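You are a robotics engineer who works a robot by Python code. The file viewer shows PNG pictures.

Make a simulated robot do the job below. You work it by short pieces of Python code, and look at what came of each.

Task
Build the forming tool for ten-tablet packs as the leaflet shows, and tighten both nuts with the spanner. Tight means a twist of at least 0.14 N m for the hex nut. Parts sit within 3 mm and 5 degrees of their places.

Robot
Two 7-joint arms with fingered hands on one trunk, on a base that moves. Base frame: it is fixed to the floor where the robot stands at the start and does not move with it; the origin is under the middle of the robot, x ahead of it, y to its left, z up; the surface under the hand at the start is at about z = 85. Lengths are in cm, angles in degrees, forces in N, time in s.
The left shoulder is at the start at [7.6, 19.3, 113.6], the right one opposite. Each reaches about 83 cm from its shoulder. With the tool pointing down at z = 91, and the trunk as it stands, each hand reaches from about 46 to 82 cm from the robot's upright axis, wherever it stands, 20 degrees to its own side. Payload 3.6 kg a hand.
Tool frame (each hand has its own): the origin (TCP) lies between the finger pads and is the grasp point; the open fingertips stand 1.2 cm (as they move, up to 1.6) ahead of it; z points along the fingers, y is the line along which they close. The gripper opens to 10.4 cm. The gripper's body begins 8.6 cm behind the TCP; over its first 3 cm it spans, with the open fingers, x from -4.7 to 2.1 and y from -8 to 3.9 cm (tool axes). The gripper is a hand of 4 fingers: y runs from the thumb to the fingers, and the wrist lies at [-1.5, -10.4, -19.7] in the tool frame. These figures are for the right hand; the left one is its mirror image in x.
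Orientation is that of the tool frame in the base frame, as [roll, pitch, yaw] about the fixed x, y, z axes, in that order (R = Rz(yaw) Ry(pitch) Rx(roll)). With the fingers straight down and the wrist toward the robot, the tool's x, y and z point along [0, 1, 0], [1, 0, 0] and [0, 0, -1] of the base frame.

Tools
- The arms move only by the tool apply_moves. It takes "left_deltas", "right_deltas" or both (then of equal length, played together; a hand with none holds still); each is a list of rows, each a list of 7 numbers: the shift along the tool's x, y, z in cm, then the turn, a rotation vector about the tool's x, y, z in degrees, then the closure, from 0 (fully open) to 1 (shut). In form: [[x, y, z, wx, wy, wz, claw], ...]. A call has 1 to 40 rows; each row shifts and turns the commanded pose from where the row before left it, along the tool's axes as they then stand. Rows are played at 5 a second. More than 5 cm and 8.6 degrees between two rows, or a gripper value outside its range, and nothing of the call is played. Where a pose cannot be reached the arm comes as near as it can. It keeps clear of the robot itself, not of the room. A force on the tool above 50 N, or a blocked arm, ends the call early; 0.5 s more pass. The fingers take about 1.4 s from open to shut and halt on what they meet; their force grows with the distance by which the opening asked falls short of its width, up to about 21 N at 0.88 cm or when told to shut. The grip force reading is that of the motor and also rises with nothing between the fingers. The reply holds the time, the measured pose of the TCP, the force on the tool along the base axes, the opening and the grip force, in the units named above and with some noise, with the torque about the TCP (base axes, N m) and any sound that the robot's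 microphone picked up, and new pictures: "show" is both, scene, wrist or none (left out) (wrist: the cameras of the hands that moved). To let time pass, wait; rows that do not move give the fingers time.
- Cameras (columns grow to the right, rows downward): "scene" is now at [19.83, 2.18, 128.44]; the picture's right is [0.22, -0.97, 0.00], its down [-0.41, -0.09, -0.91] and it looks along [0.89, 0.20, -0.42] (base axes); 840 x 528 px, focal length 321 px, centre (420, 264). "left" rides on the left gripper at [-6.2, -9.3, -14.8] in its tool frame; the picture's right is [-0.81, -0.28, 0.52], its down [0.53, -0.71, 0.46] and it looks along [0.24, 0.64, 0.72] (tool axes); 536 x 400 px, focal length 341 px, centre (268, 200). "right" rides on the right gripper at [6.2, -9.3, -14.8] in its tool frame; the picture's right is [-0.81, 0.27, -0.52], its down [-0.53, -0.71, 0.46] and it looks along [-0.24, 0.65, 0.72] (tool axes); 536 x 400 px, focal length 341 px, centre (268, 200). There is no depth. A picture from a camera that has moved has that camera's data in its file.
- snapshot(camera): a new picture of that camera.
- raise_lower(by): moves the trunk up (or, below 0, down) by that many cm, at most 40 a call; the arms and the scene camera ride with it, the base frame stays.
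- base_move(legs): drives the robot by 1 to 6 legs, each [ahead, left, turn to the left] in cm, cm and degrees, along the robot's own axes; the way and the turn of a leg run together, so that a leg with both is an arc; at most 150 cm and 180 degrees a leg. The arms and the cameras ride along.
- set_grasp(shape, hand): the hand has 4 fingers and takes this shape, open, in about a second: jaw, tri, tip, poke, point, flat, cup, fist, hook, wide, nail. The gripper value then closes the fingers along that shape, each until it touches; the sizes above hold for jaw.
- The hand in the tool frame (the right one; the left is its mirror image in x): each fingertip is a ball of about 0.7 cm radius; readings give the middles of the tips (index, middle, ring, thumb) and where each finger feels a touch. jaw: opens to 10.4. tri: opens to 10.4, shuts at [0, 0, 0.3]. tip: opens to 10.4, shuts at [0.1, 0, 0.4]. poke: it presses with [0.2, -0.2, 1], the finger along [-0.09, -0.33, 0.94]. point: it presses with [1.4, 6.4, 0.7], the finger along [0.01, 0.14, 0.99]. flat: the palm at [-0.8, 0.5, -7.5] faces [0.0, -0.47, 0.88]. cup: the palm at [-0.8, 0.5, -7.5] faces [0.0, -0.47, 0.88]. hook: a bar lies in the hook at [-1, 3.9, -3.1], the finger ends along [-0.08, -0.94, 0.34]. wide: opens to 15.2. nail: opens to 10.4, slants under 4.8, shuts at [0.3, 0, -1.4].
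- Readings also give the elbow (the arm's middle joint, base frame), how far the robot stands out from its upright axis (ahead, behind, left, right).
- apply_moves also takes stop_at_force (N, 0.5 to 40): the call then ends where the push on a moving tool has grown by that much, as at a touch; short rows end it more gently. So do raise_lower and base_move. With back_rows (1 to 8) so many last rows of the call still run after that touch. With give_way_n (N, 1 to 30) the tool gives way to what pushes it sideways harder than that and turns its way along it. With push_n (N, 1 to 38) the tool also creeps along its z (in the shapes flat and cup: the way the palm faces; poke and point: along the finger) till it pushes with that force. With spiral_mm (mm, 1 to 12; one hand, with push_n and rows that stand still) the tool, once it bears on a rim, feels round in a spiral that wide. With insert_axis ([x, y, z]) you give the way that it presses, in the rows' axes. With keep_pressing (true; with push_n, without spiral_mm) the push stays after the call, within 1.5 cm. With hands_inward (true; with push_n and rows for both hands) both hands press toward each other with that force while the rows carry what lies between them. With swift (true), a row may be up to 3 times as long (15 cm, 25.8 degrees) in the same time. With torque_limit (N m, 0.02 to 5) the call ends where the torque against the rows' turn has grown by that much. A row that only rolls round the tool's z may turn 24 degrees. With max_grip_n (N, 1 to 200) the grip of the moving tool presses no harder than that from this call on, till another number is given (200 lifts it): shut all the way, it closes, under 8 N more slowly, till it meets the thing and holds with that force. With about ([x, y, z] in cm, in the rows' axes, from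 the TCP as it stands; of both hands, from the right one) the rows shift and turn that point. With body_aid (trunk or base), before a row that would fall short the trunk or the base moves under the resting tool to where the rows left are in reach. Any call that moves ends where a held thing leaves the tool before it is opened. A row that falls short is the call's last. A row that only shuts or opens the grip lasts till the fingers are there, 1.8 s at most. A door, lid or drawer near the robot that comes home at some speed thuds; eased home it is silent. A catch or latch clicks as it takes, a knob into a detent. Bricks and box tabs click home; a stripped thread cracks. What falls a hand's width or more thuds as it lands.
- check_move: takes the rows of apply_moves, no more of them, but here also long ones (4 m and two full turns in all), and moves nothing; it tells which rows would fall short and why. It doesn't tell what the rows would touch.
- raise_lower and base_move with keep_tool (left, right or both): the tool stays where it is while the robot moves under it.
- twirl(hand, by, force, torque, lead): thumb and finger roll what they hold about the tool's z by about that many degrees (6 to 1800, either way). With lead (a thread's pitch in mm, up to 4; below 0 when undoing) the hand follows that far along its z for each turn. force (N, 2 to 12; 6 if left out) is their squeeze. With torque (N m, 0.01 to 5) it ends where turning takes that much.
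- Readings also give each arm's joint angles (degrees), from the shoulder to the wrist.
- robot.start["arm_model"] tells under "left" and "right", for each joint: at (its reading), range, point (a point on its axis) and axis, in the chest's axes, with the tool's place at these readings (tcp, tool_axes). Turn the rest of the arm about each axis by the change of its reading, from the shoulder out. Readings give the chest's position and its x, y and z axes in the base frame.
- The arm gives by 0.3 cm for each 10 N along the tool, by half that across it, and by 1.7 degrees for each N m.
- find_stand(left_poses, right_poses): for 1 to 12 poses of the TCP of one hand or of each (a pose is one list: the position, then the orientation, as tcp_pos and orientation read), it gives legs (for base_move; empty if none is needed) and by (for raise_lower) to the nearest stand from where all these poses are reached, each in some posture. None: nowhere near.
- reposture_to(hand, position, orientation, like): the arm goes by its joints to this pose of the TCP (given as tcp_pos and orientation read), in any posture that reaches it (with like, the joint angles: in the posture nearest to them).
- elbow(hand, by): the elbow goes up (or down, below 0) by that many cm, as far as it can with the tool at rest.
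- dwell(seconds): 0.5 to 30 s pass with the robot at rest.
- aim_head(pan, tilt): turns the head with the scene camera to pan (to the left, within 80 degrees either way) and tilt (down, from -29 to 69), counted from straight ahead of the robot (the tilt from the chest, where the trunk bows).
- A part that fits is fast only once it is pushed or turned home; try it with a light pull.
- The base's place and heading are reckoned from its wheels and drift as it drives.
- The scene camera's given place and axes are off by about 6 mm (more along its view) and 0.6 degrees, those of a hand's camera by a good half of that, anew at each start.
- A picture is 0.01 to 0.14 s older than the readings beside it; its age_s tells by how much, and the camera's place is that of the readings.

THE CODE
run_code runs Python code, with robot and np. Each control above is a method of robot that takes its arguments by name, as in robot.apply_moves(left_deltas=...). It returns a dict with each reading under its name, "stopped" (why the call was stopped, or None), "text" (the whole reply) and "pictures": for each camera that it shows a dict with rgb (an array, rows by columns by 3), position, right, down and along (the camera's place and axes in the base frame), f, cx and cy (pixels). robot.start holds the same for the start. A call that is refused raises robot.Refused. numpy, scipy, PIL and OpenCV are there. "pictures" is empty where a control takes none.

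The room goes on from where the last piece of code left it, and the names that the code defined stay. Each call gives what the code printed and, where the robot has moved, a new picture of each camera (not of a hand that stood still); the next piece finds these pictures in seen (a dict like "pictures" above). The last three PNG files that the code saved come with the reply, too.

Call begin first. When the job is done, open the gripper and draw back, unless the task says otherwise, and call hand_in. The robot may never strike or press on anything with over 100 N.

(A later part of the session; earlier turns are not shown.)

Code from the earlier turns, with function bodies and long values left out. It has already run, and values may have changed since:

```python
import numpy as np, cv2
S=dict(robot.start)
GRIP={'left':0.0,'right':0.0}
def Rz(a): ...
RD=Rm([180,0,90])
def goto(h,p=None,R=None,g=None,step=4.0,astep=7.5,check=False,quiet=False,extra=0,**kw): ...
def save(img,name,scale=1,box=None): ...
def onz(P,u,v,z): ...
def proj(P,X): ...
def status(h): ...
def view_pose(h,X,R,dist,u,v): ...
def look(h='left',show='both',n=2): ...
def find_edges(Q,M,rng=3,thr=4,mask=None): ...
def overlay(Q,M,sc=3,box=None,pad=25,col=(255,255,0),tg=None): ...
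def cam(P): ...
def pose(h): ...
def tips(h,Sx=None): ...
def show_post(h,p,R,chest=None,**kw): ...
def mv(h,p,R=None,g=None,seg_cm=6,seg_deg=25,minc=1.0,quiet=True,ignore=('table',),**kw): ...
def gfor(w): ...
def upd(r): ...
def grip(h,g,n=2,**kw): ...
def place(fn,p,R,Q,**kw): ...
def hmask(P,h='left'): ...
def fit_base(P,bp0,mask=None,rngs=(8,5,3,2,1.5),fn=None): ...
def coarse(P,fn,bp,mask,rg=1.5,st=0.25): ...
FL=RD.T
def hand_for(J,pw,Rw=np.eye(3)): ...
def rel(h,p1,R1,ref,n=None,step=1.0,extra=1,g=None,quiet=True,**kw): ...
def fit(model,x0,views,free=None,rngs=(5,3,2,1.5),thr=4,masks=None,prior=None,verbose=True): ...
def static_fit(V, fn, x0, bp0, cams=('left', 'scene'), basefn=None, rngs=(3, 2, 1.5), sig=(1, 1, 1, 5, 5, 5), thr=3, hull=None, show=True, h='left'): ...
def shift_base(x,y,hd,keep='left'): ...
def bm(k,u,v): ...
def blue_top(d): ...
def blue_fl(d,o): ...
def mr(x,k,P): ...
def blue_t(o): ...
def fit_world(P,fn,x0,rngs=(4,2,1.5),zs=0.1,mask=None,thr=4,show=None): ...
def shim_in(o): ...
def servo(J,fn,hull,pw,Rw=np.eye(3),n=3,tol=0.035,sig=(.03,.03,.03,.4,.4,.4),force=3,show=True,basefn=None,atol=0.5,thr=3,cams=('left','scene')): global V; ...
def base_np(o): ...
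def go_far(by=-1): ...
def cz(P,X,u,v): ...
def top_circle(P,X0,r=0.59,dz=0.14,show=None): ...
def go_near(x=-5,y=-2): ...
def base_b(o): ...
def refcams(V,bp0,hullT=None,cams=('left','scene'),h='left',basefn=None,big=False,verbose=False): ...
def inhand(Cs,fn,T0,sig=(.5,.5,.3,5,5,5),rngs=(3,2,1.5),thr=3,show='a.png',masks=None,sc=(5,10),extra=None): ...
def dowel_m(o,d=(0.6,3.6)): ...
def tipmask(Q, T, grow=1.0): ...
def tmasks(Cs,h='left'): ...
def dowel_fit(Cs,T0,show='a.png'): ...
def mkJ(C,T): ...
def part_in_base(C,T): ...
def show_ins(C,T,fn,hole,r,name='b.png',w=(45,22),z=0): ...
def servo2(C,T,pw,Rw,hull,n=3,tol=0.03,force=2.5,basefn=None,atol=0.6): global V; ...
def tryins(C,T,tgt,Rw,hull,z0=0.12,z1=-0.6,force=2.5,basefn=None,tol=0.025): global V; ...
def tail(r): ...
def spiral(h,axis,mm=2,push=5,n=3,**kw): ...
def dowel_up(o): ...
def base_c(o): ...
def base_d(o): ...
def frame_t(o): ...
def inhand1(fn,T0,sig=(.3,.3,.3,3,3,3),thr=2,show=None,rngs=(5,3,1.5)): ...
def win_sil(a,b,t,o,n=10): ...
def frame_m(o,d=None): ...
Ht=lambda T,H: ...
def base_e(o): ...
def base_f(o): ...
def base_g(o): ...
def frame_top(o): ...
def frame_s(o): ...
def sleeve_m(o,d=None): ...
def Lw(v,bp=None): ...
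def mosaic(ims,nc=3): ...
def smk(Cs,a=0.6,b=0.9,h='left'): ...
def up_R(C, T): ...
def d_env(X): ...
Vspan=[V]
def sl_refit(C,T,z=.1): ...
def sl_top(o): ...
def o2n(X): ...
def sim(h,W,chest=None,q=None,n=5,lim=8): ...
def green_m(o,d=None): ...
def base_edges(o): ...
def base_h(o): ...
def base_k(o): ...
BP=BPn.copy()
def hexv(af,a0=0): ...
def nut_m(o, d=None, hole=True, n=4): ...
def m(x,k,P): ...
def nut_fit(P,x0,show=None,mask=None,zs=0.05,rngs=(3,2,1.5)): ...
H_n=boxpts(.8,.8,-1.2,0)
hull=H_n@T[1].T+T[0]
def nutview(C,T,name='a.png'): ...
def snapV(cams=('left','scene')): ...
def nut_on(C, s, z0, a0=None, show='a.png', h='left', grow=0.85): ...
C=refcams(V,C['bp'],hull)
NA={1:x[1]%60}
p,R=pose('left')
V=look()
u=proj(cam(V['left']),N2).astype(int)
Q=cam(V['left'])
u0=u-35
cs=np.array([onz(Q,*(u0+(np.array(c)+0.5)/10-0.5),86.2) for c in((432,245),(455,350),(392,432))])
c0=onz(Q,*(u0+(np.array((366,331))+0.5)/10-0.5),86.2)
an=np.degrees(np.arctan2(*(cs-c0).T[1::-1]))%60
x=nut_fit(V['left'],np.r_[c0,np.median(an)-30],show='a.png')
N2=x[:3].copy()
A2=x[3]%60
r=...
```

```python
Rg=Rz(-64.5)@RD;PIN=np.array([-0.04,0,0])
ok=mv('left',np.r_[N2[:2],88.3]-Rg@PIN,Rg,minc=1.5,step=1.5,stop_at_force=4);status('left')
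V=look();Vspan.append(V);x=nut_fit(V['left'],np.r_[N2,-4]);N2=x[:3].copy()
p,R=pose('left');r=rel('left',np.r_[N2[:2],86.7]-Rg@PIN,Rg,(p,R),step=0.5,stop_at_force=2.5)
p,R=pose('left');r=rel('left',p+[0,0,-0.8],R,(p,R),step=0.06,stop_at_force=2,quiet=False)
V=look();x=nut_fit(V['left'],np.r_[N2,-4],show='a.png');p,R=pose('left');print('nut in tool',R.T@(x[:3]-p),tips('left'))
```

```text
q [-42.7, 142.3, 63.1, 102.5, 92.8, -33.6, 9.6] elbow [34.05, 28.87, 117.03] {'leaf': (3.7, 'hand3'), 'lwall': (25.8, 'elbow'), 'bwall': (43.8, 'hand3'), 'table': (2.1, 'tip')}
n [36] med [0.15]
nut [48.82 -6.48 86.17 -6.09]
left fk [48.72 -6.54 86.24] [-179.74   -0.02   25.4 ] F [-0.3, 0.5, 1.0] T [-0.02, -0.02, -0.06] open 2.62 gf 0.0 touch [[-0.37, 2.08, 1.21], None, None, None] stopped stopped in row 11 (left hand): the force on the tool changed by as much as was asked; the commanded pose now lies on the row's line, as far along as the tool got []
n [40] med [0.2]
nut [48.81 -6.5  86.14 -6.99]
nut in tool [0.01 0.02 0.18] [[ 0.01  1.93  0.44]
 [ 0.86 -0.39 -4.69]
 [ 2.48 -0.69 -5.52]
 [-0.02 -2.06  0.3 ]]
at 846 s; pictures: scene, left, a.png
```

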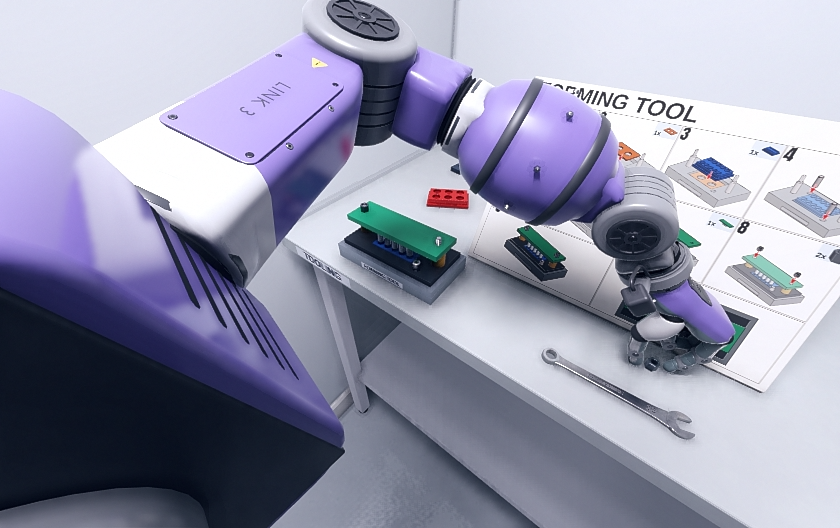

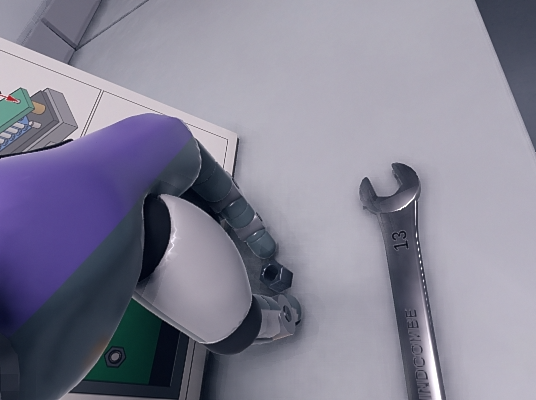

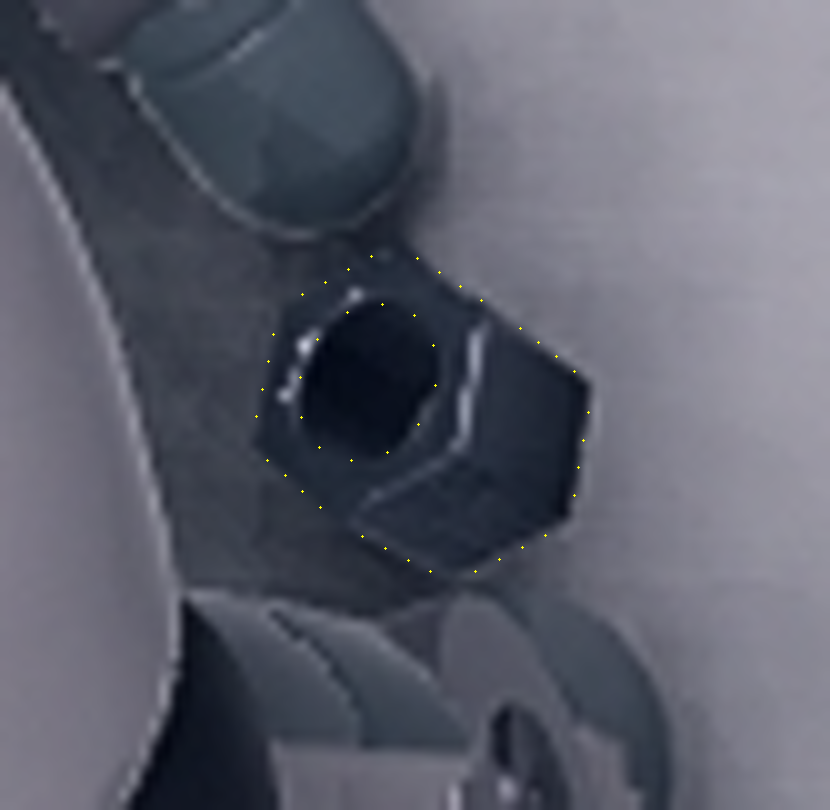

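```python
Vspan.append(V)
grip('left',1.0,n=3,max_grip_n=5)
p,R=pose('left');r=rel('left',p+[-0.3,0,2.4],R,(p,R),step=0.5,quiet=False)
mv('left',[47,-4,92],Rg,step=2)
mv('left',[46,7,91],Rz(-55)@RD,step=2,astep=6);V=look();Vspan.append(V);save(V['left'],'b.png',2)
mv('left',[45,12,97.5],Rz(-35)@RD,step=2,astep=6)
mv('left',[44,22,97.5],Rz(-35)@RD,step=2,astep=6)
T=(np.array([-0.02,0.01,0.12]),FL);Cs=[]
for yw in(-10,-40):
    R=Rz(yw)@RD;ok=mv('left',Lw([0,-7.6,7.7])-R@T[0],R,step=2,astep=6,minc=2)
    if not ok:break
    V=look();C=refcams(V,BP,H_n@T[1].T+T[0],verbose=True);print(C['bp']);Cs.append(C)
T=inhand(Cs,nut_m,T,sig=(.1,.1,.1,4,4,4),thr=2,rngs=(2,1.5),sc=(8,16),masks=smk(Cs,0.85,0.85),show=None)
print(part_in_base(C,T)[0],T[1][:,2])
ims=[]
for C_ in Cs:
    for Q in C_['Qt']:
        u=proj(Q,[0,0,0.8]).astype(int);w=30 if Q['cam']=='left' else 15
        ims.append(overlay(Q,place(nut_m,T[0],T[1],Q),240//w,(u[0]-w,u[1]-w,u[0]+w,u[1]+w)))
save(mosaic(ims,2),'a.png')
```

```text
left fk [48.81 -6.43 86.35] [-179.83   -0.05   25.55] F [0.1, 0.8, 2.8] T [-0.01, 0.02, 0.04] open 0.48 gf 5.1 touch [[-0.24, 0.8, 0.76], None, None, [0.03, -0.82, 0.26]] stopped None []
left fk [48.53 -6.47 88.63] [-179.74   -0.11   25.51] F [0.9, -0.4, -1.2] T [0.04, -0.04, 0.03] open 0.47 gf 4.5 touch [[-0.17, 0.46, 0.51], None, None, [-0.02, -0.88, 0.29]] stopped None []
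n [78, 192] med [0.09 0.08]
[43.13 32.4  87.93  3.5 ]
n [55, 185] med [0.08 0.09]
[43.15 32.4  87.9   3.39]
n [15, 18, 17, 27] med [0.21 0.1  0.52 0.25]
in hand [-0.03 -0.04  0.1 ] rot [ 3.46 -1.3  -0.88] extra [] sd [0.02 0.02 0.03 1.37 1.26 2.1 ]
[ 0.07 -7.72  7.86] [ 0.02  0.06 -1.  ]
at 862 s; pictures: scene, left, b.png, a.png
```

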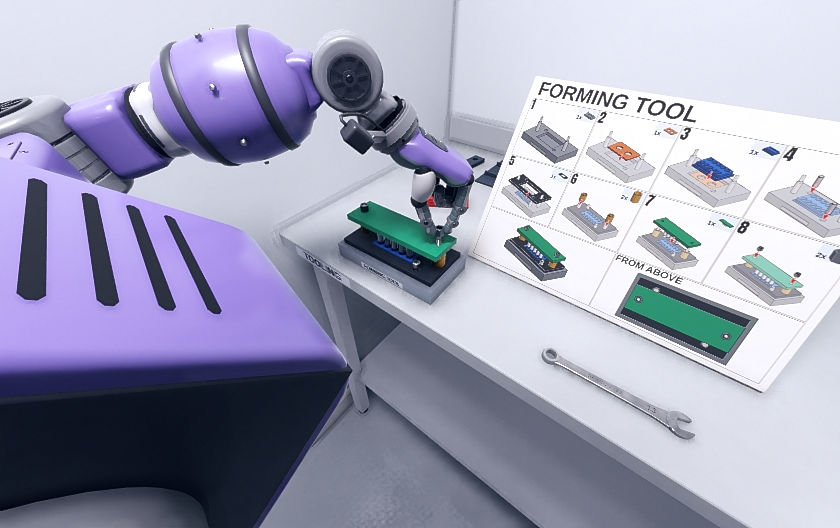

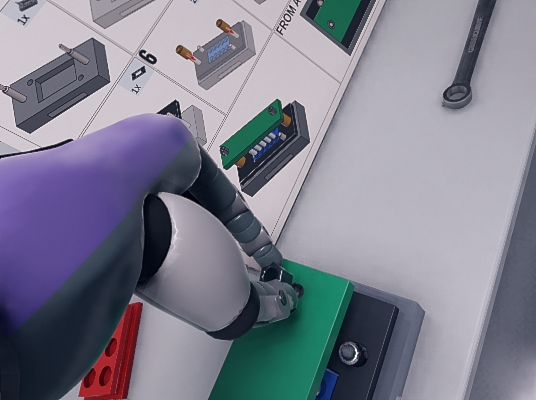

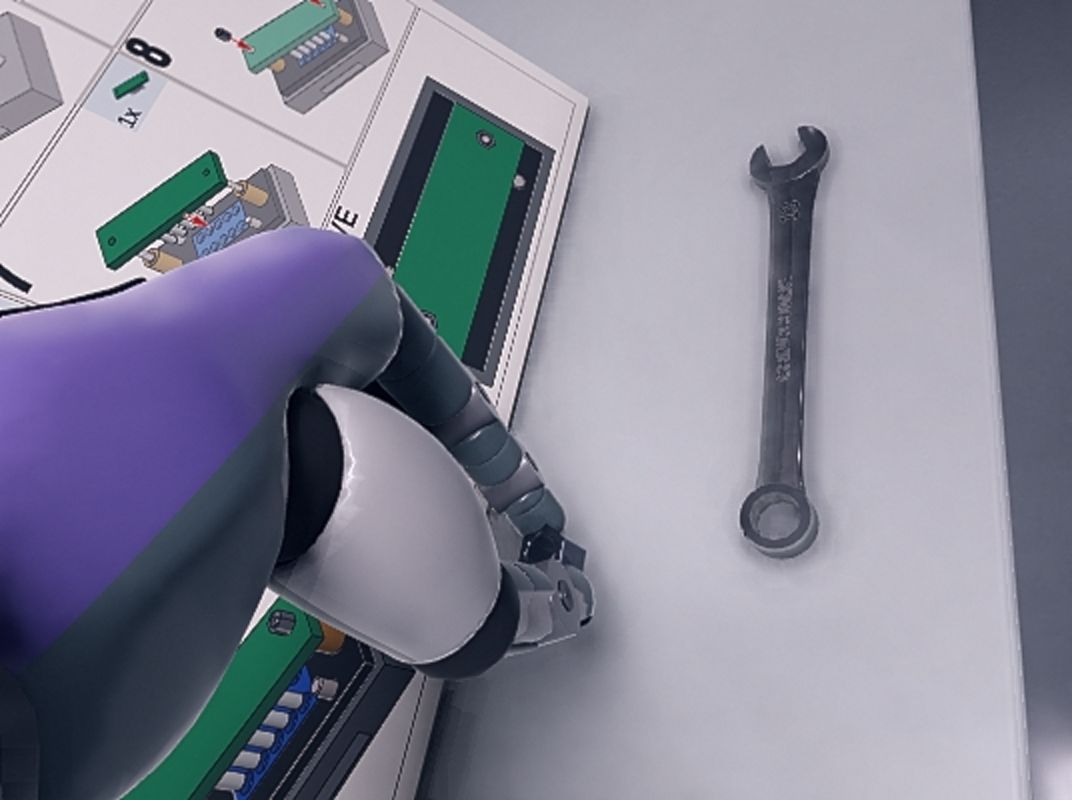

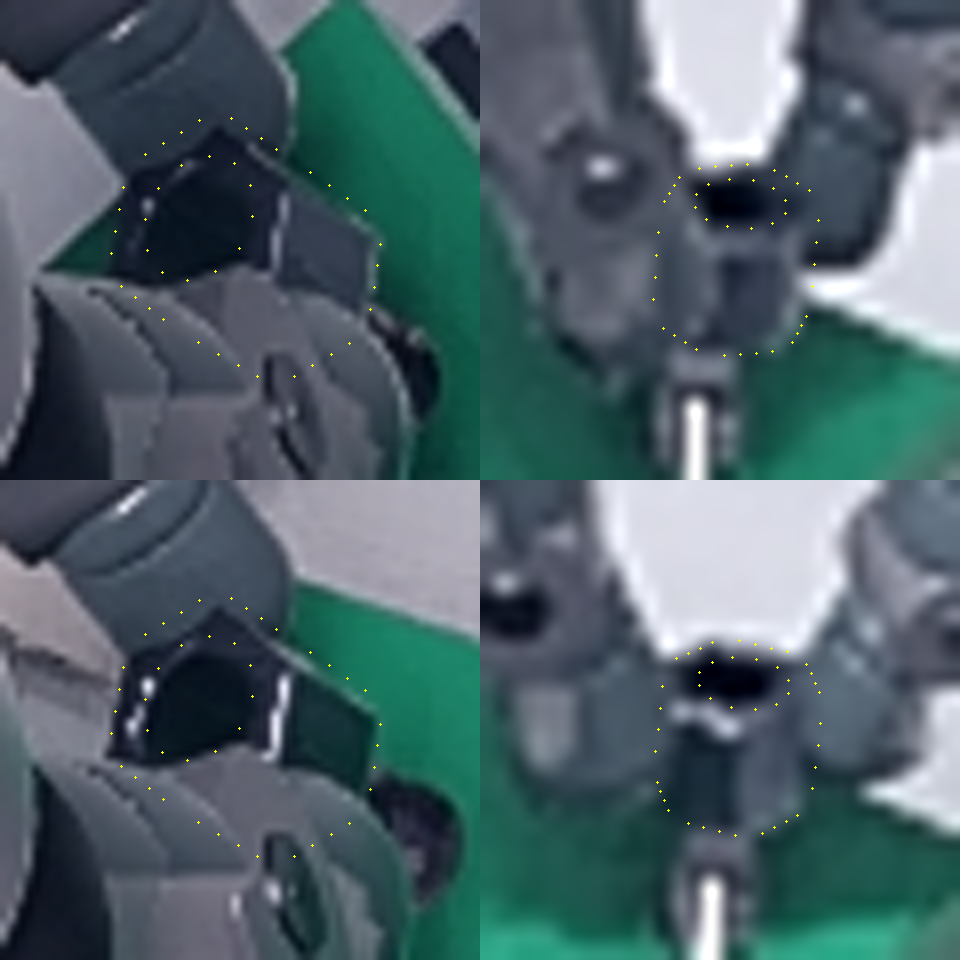

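```python
T=inhand(Cs,nut_m,(np.array([-0.02,-0.17,0.12]),FL),sig=(.1,.1,.1,3,3,4),thr=2,rngs=(2,1.5),sc=(8,16),masks=smk(Cs,0.85,0.85),show=None)
print(part_in_base(C,T)[0],T[1][:,2],tips('left'),S['left_touch'])
ims=[]
for C_ in Cs:
    for Q in C_['Qt']:
        u=proj(Q,[0,0,0.8]).astype(int);w=30 if Q['cam']=='left' else 15
        ims.append(overlay(Q,place(nut_m,T[0],T[1],Q),240//w,(u[0]-w,u[1]-w,u[0]+w,u[1]+w)))
save(mosaic(ims,2),'a.png')
```

```text
n [18, 16, 17, 27] med [0.16 0.26 0.2  0.33]
in hand [ 0.03 -0.09  0.14] rot [ 1.   -1.71 -0.78] extra [] sd [0.02 0.02 0.03 1.19 0.97 1.54]
[ 0.06 -7.64  7.82] [ 0.03  0.02 -1.  ] [[-0.09  0.89  0.57]
 [ 0.75 -0.29 -5.66]
 [ 2.52 -0.51 -6.48]
 [ 0.   -1.33  0.25]] [[-0.18, 0.49, 0.47], None, None, [0.02, -0.81, 0.29]]
at 862 s; pictures: a.png
```

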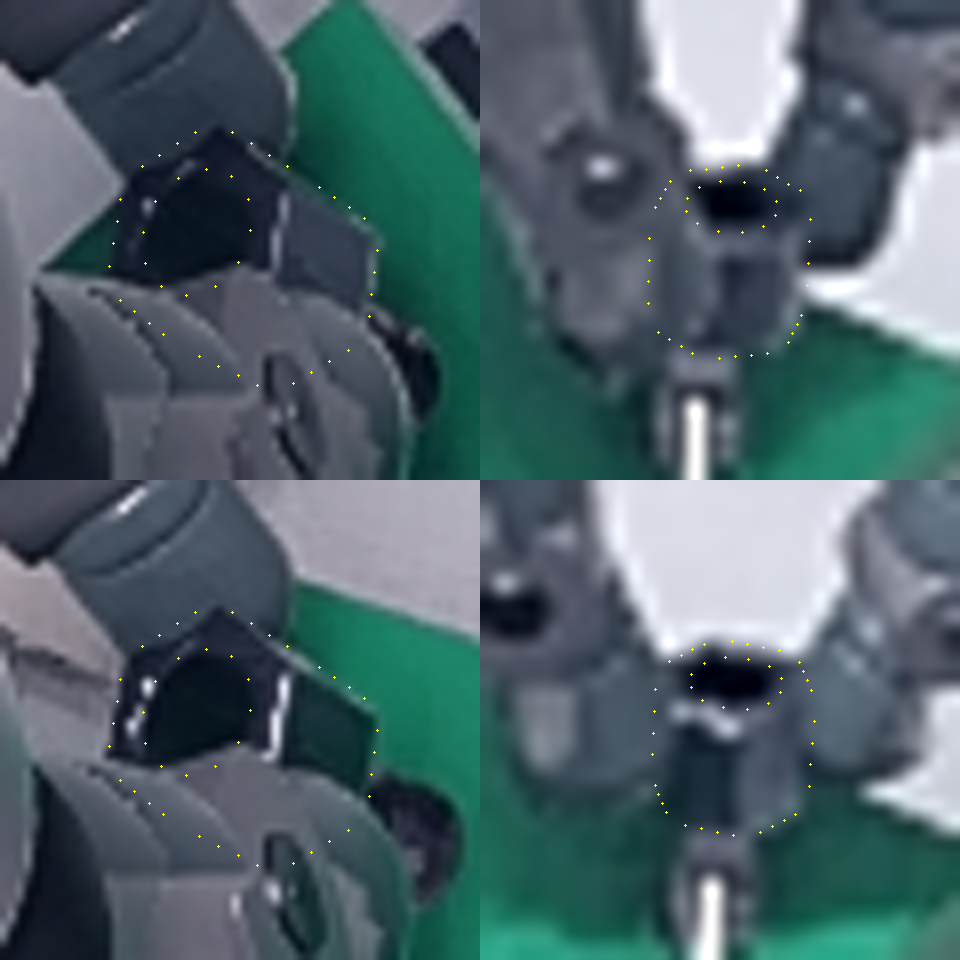

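```python
T=(np.array([0.0,-0.11,0.14]),FL);hull=H_n@T[1].T+T[0]
tgt=np.array([0,-7.6,5.7+1.2]);Rw=Rz(-43)
C=servo2(C,T,tgt+[0,0,0.2],Rw,hull,n=4,tol=0.025);nutview(C,T,'b.png')
r=rel('left',*hand_for(mkJ(C,T),tgt+[0,0,-0.6],Rw),C['hand'],step=0.05,stop_at_force=2,quiet=False)
V=look();C=refcams(V,C['bp'],hull);print(part_in_base(C,T)[0]-tgt);nutview(C,T)
```

```text
err [-0.03  0.01 -0.09] [ 0.22 -0.09 -0.44] base [43.11 32.39 87.91  3.39]
err [-0.05  0.01  0.04] [-0.06  0.21  0.11] base [43.17 32.41 87.9   3.32]
err [-0.06  0.01  0.04] [-0.05  0.21  0.08] base [43.17 32.41 87.9   3.36]
err [ 0.12 -0.01 -0.06] [ 0.13 -0.06  0.12] base [43.11 32.4  87.89  3.39]
left fk [43.71 24.75 94.62] [-179.97   -0.36   50.51] F [-0.5, 0.3, 1.6] T [0.01, -0.01, -0.02] open 0.47 gf 5.4 touch [[-0.17, 0.5, 0.49], None, None, [0.04, -0.82, 0.27]] stopped stopped in row 15 (left hand): the force on the tool changed by as much as was asked; the commanded pose now lies on the row's line, as far along as the tool got []
[-0.01  0.   -0.31]
at 870 s; pictures: scene, left, b.png, a.png
```

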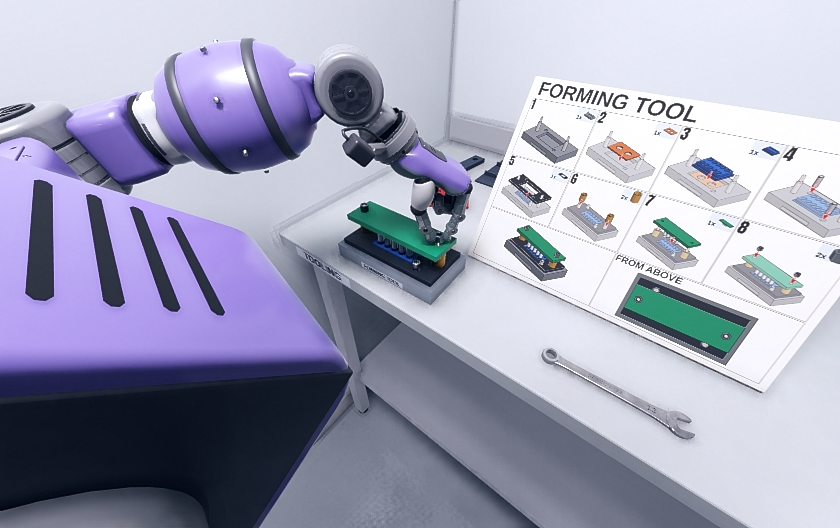

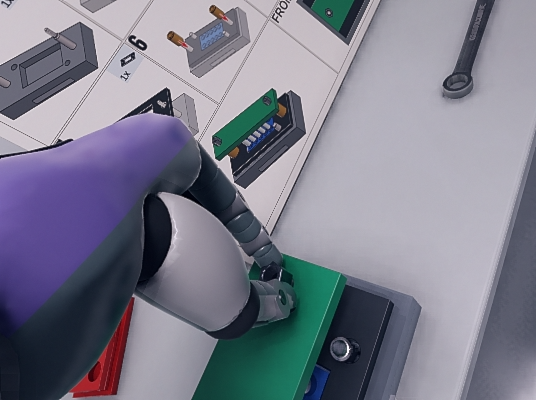

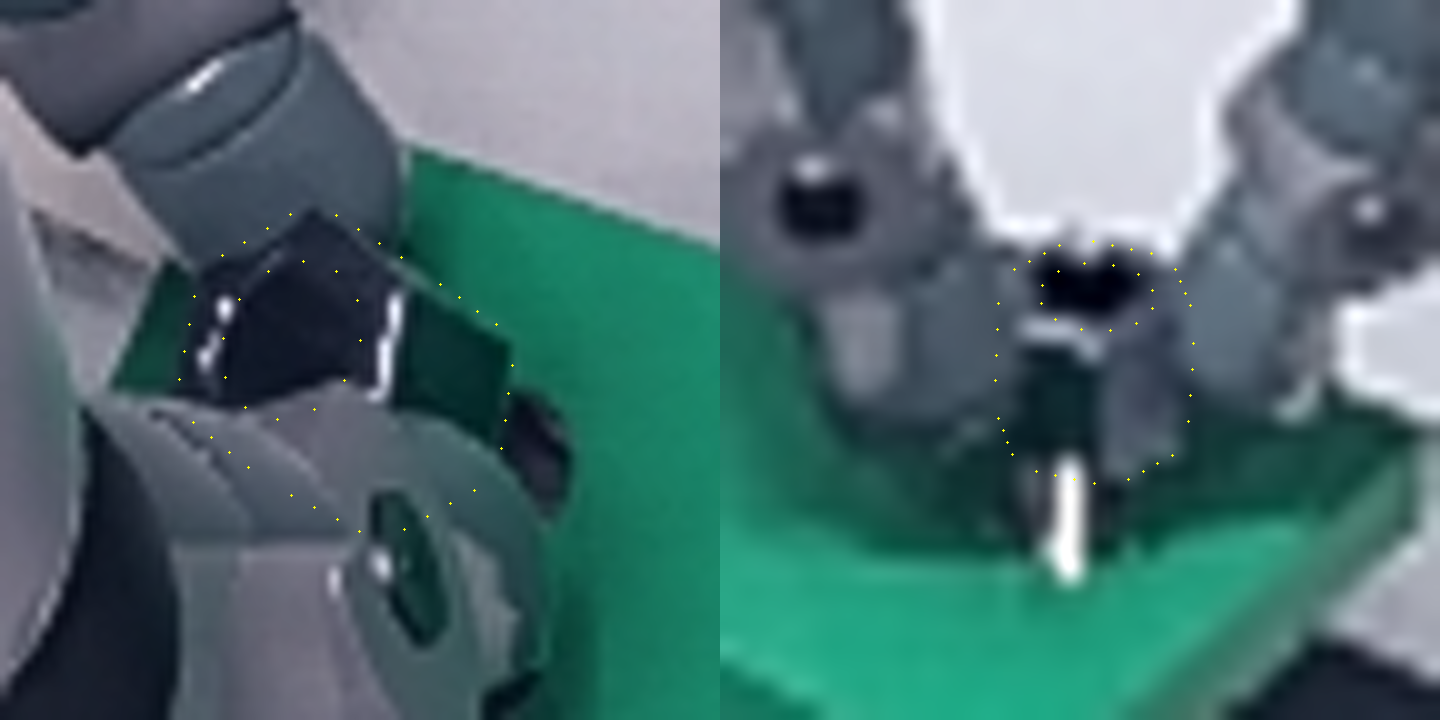

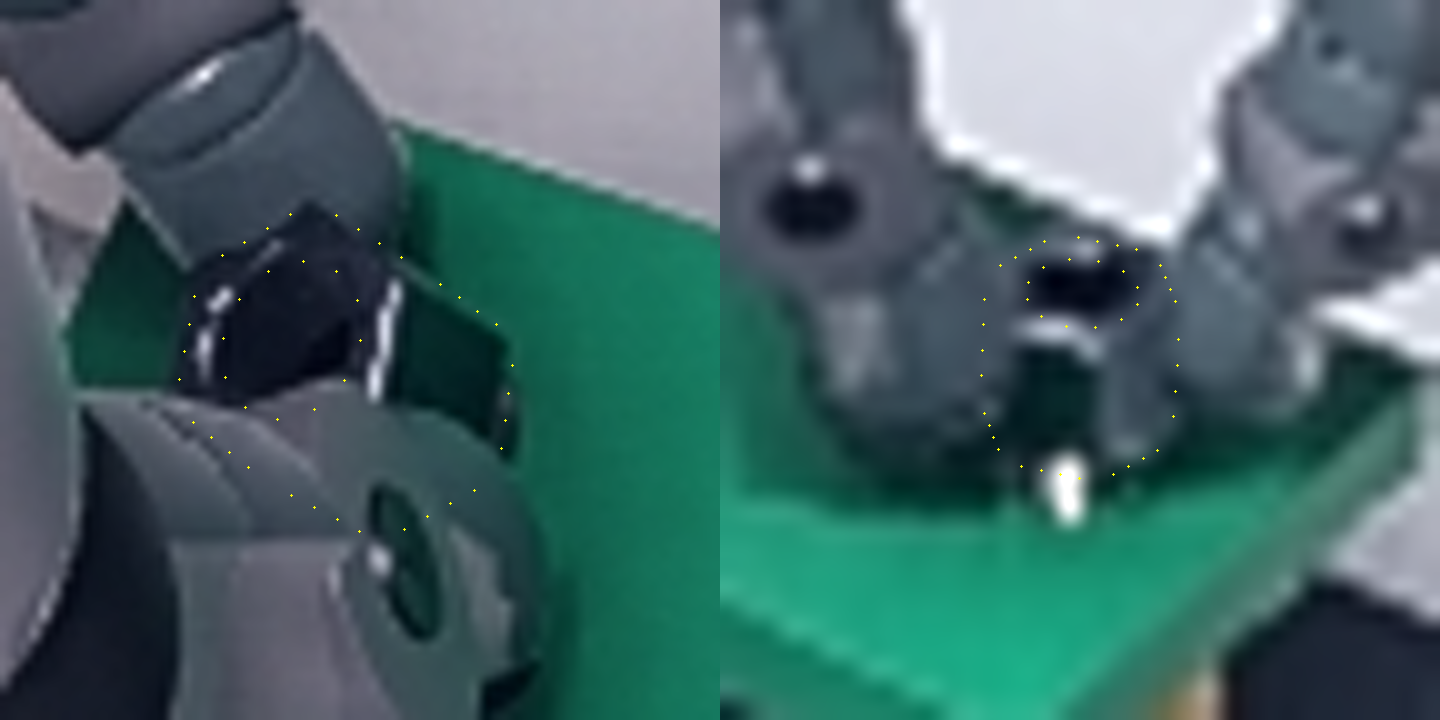

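```python
def tw(by,**kw):
    r=upd(robot.twirl(hand='left',by=by,**kw));print([l for l in r['text'].split('\n') if not l.startswith(('right','chest','trunk','robot','stands','head','left_el','left_shape'))]);GRIP['left']=gfor(S['left_opening']);return r
tw(360,force=5,lead=1.25,torque=0.05)
V=snapV();C=refcams(V,C['bp'],hull);x=nut_on(C,-1,6.45)
```

```text
['time: 890.8', 'left_tcp_pos: [43.81, 24.76, 94.66]', 'left_orientation: [-179.9, -0.3, 50.6]', 'left_force: [0.2, -0.4, 0.3]', 'left_ft_torque: [-0.01, -0.02, -0.03]', 'left_opening: 1.27', 'left_grip_force: 0.0', 'left_fingertips: [[-0.06, 1.53, 0.59], [0.79, -0.35, -4.94], [2.45, -0.59, -5.8], [0.01, -1.77, 0.36]]', 'left_joint angles: [-13.2, 85.2, 53.4, 120.1, 93.0, -61.9, -3.6]', 'fingers rolled: 358.0', 'strokes: 10']
nut top z 6.44 heading 12.1 off [0.02 0.01] score 36 in tool [-0.03 -0.11  0.11]
at 891 s; pictures: scene, left, a.png
```

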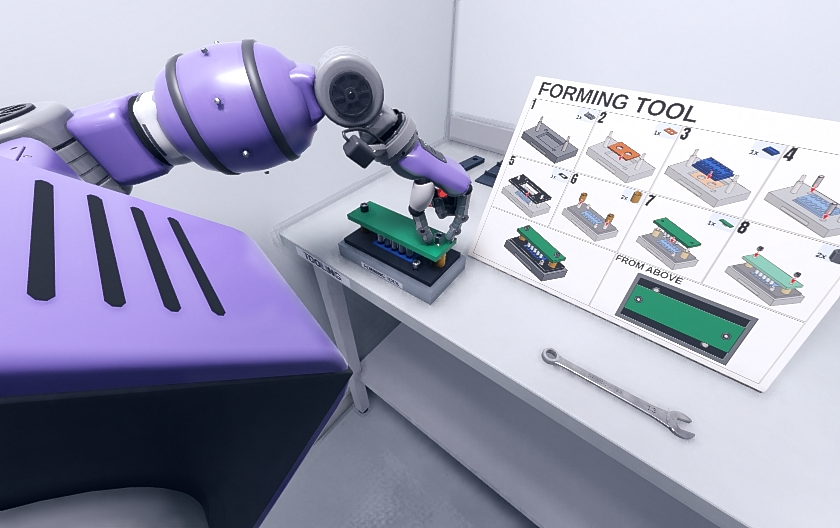

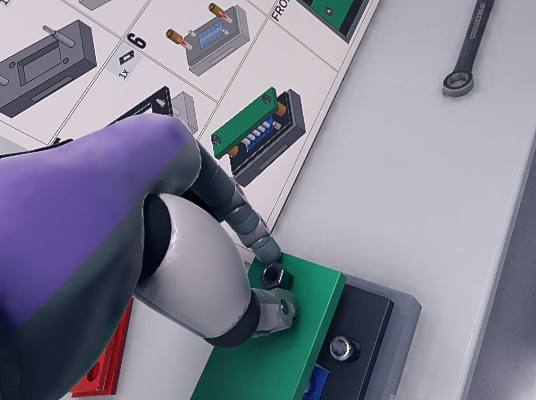

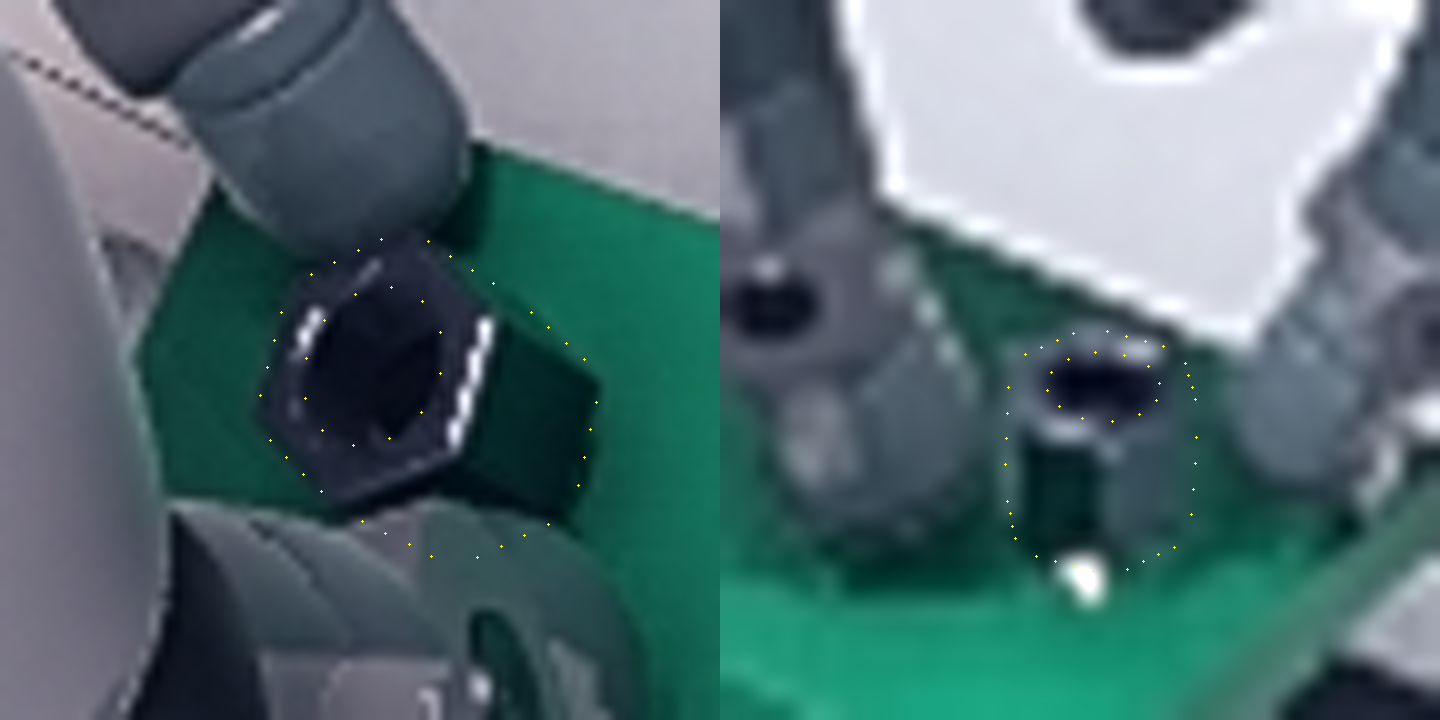

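```python
tw(720,force=5,lead=1.25,torque=0.05)
V=snapV();C=refcams(V,C['bp'],hull);x=nut_on(C,-1,6.2)
```

```text
['time: 982.5', 'left_tcp_pos: [43.9, 24.78, 95.23]', 'left_orientation: [180.0, -0.1, 70.3]', 'left_force: [0.1, 0.2, -0.6]', 'left_ft_torque: [0.01, 0.01, -0.01]', 'left_opening: 3.04', 'left_grip_force: 0.0', 'left_fingertips: [[0.09, 2.26, 0.38], [0.87, -0.29, -4.68], [2.53, -0.72, -5.47], [-0.01, -2.25, 0.3]]', 'left_joint angles: [-3.7, 84.2, 46.2, 126.9, 77.4, -67.1, 25.0]', 'fingers rolled: 718.0', 'strokes: 22', 'stopped: the twist at the wrist rose to the torque asked for']
nut top z 6.20 heading 5.4 off [0.02 0.05] score 53 in tool [-0.05 -0.23  1.18]
at 982 s; pictures: scene, left, a.png
```

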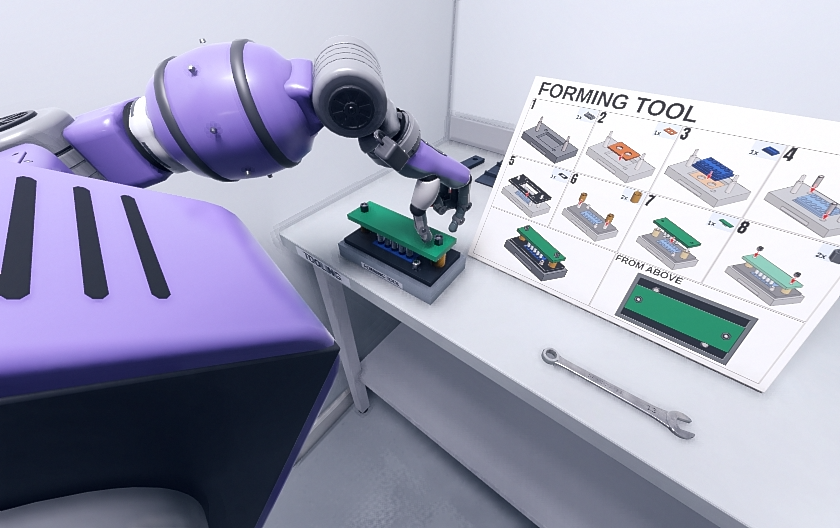

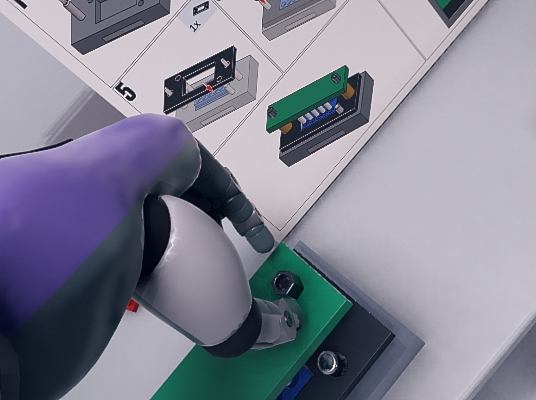

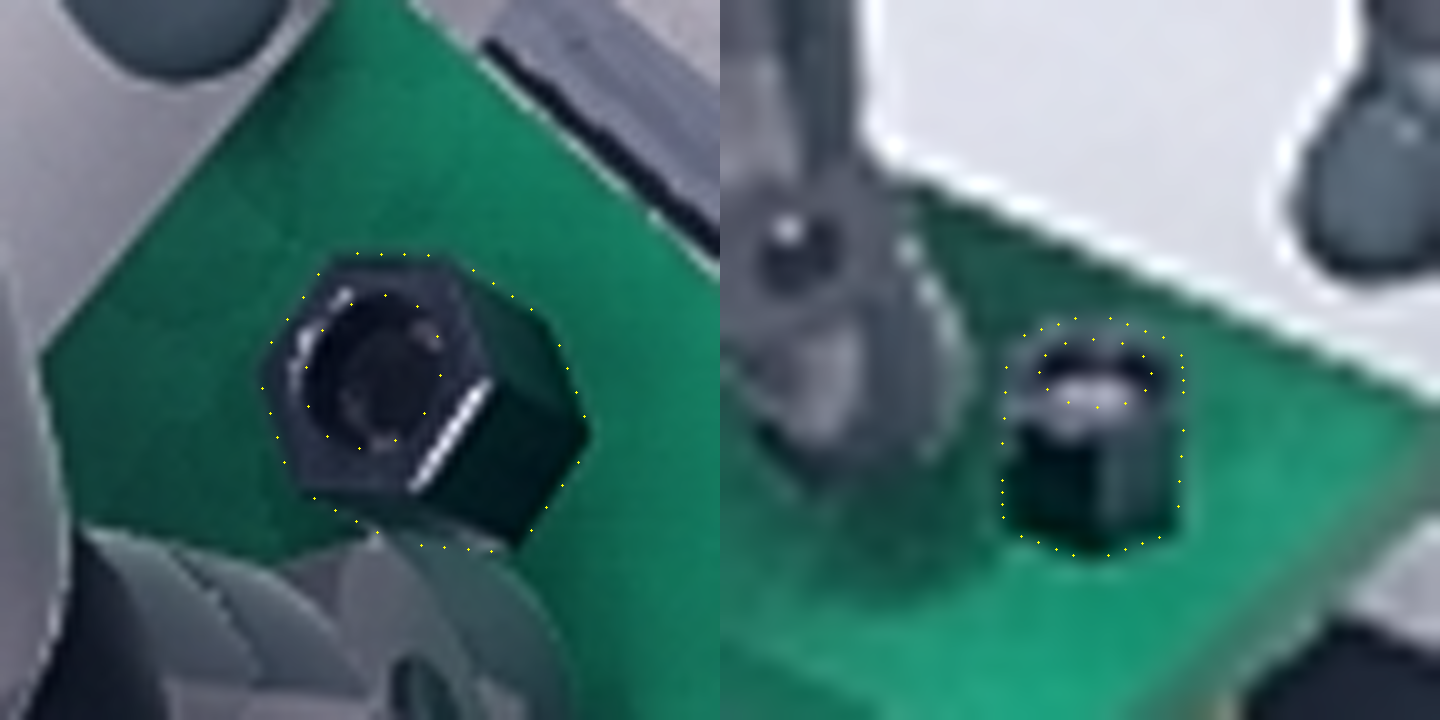

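```python
NA[-1]=x[1]%60
def pinch_pose(C,s,x,yaw,dz=0.2):
    Rn=C['Rb']@Rz(yaw)@RD;return C['bp'][:3]+C['Rb']@np.array([0,s*7.6,x[0]])-Rn@np.array([-0.03,-0.03,dz]),Rn
r=rel('left',*pinch_pose(C,-1,x,NA[-1]-30+8),C['hand'],step=0.3,stop_at_force=2.5,quiet=False)
V=look();C=refcams(V,C['bp'],hull);x=nut_on(C,-1,6.2,a0=x[1],show='b.png')
tw(30,force=5)
V=snapV();C=refcams(V,C['bp'],hull);x=nut_on(C,-1,6.2)
```

```text
left fk [43.57 24.81 94.11] [-179.82   -0.12   76.88] F [0.2, -0.6, 0.6] T [0.02, -0.02, 0.02] open 3.04 gf 0.0 touch [[-0.33, 2.31, 1.23], None, None, None] stopped None []
nut top z 6.20 heading 6.5 off [0.   0.04] score 46 in tool [ 0.03 -0.    0.11]
['time: 993.6', 'left_tcp_pos: [43.67, 24.71, 94.16]', 'left_orientation: [-179.9, -0.2, 77.0]', 'left_force: [0.6, 0.1, -0.6]', 'left_mean force: [1.2, -0.24, 1.27]', 'left_ft_torque: [0.0, 0.01, -0.02]', 'left_opening: 2.15', 'left_grip_force: 0.0', 'left_fingertips: [[-0.2, 1.59, 0.38], [0.93, -0.28, -5.05], [2.51, -0.6, -5.77], [0.08, -1.95, 0.31]]', 'left_joint angles: [-4.5, 84.3, 44.9, 129.7, 71.2, -68.5, 35.0]', 'fingers rolled: 22.0', 'strokes: 3', 'stopped: it turns too hard, or the strokes slip, at about 0.02 N m']
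nut top z 6.20 heading 7.0 off [0.01 0.04] score 41 in tool [0.03 0.01 0.13]
at 994 s; pictures: scene, left, b.png, a.png
```

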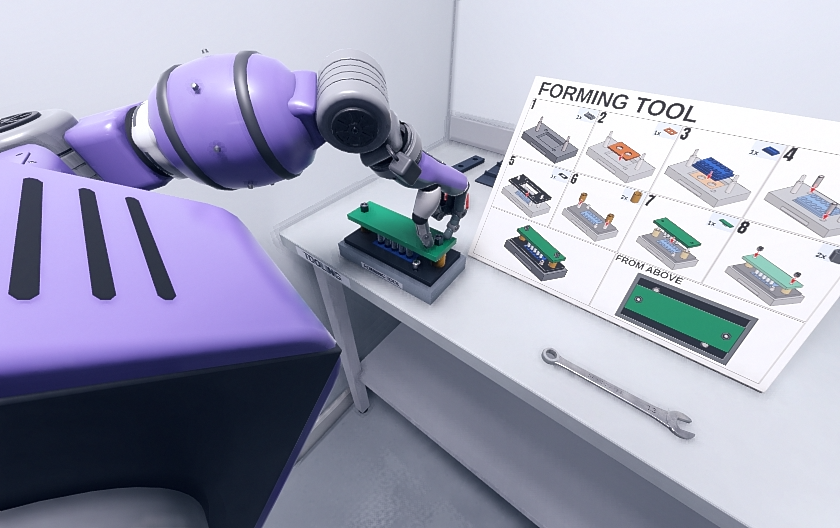

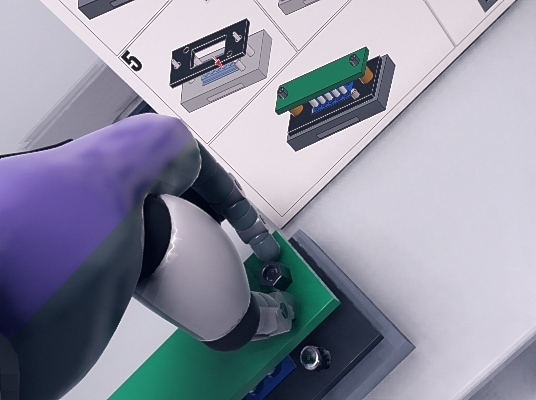

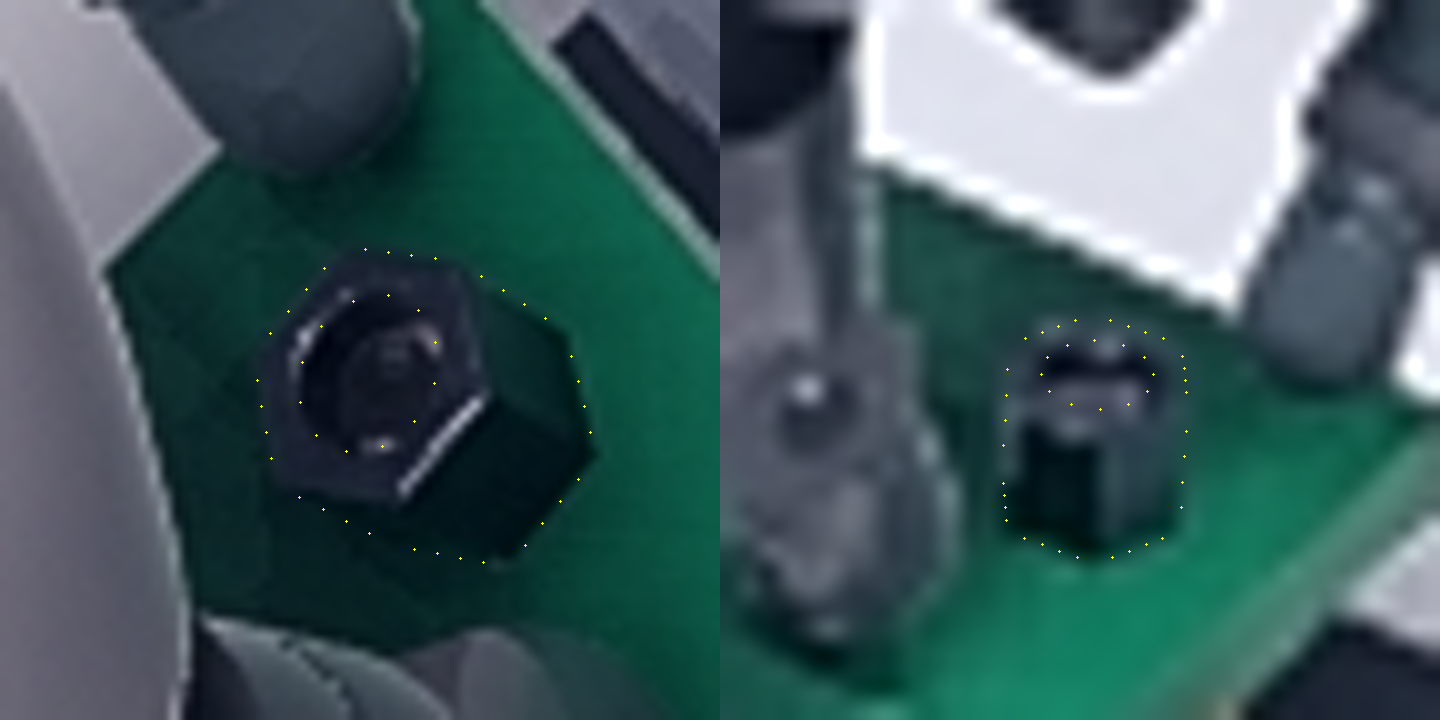

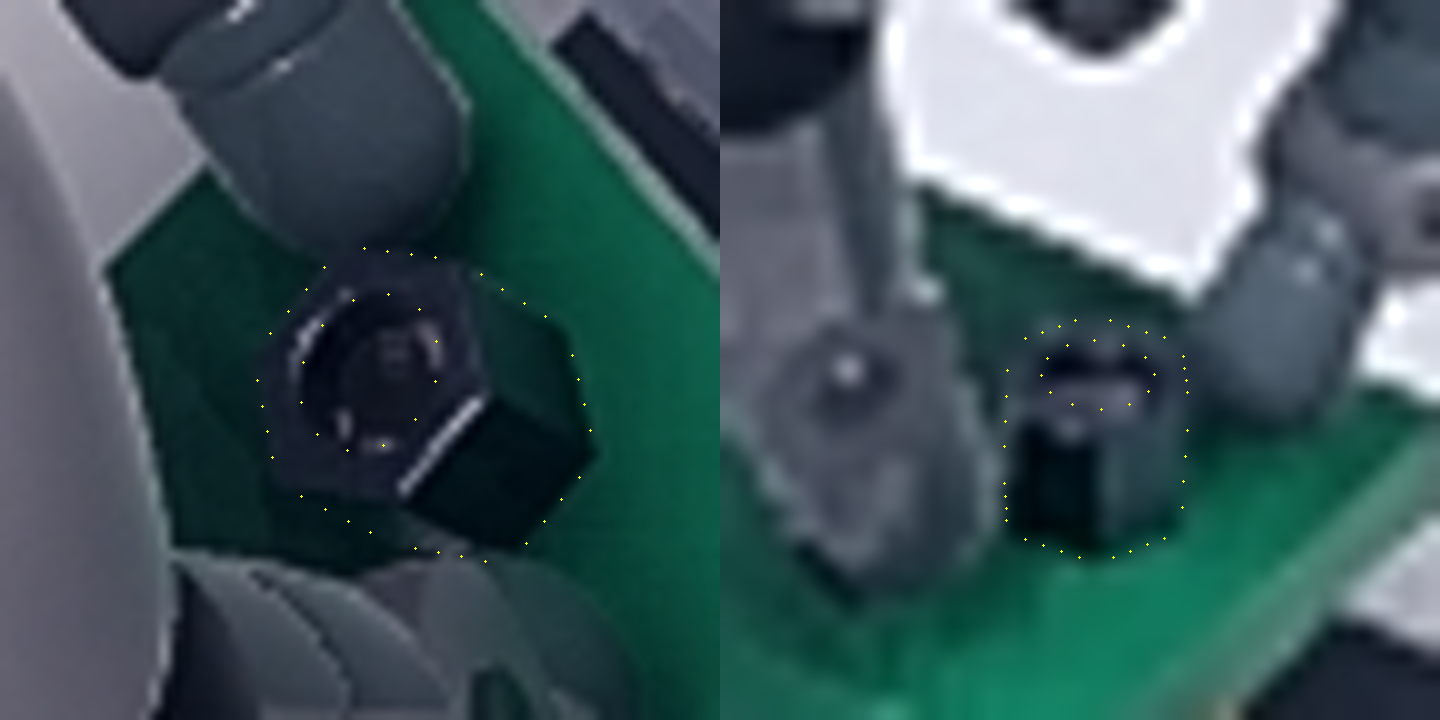

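```python
NA[-1]=6.5
grip('left',gfor(3.2),n=2)
p,R=pose('left');rel('left',p+[0,0,3.5],R,(p,R),step=0.8,stop_at_force=4)
mv('left',[44,14,97.5],Rz(-35)@RD)
Vs=[]
for X,yw,d,uu,vv in(([42,4.2,85.5],-55,17,400,260),([42.3,-3,85.5],-60,21,400,220),([42.6,-10.5,85.5],-70,18,410,200)):
    R=Rz(yw)@RD;p=view_pose('left',X,R,d,uu,vv);p[2]=max(p[2],88.5);print(p)
    ok=mv('left',p,R,minc=1.5,stop_at_force=5)
    if ok:Vs.append(look())
def ortho(Q,x0,x1,y0,y1,z,s=60):
    ys=np.arange(y1,y0,-1/s);xs=np.arange(x1,x0,-1/s);Y,X=np.meshgrid(ys,xs);u=proj(Q,np.stack([X,Y,np.full_like(X,z)],-1)).astype(np.float32)
    im=cv2.remap(np.ascontiguousarray(Q['rgb']),u[...,0],u[...,1],cv2.INTER_CUBIC)
    for y in np.arange(np.ceil(y0),y1): cv2.line(im,(int((y1-y)*s),0),(int((y1-y)*s),8),(255,255,0));cv2.putText(im,'%d'%y,(int((y1-y)*s)-5,22),0,0.4,(255,255,0))
    for x in np.arange(np.ceil(x0),x1): cv2.line(im,(0,int((x1-x)*s)),(8,int((x1-x)*s)),(255,255,0));cv2.putText(im,'%d'%x,(10,int((x1-x)*s)+4),0,0.4,(255,255,0))
    return im
save(mosaic([ortho(cam(v['left']),40,45,-14,7,85.5,80) for v in Vs+[Vspan[-1]]],1),'a.png')
save(mosaic([v['left'] for v in Vs],3),'b.png')
```

```text
left fk [43.59 24.82 94.12] [-179.88   -0.21   76.9 ] F [-1.0, -0.8, 0.3] T [0.02, -0.04, 0.0] open 3.32 gf 0.1 touch None stopped None []
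[48.47  5.25 88.5 ]
[48.19  0.86 89.27]
[50.13 -8.29 88.5 ]
at 1013 s; pictures: scene, left, a.png, b.png
```

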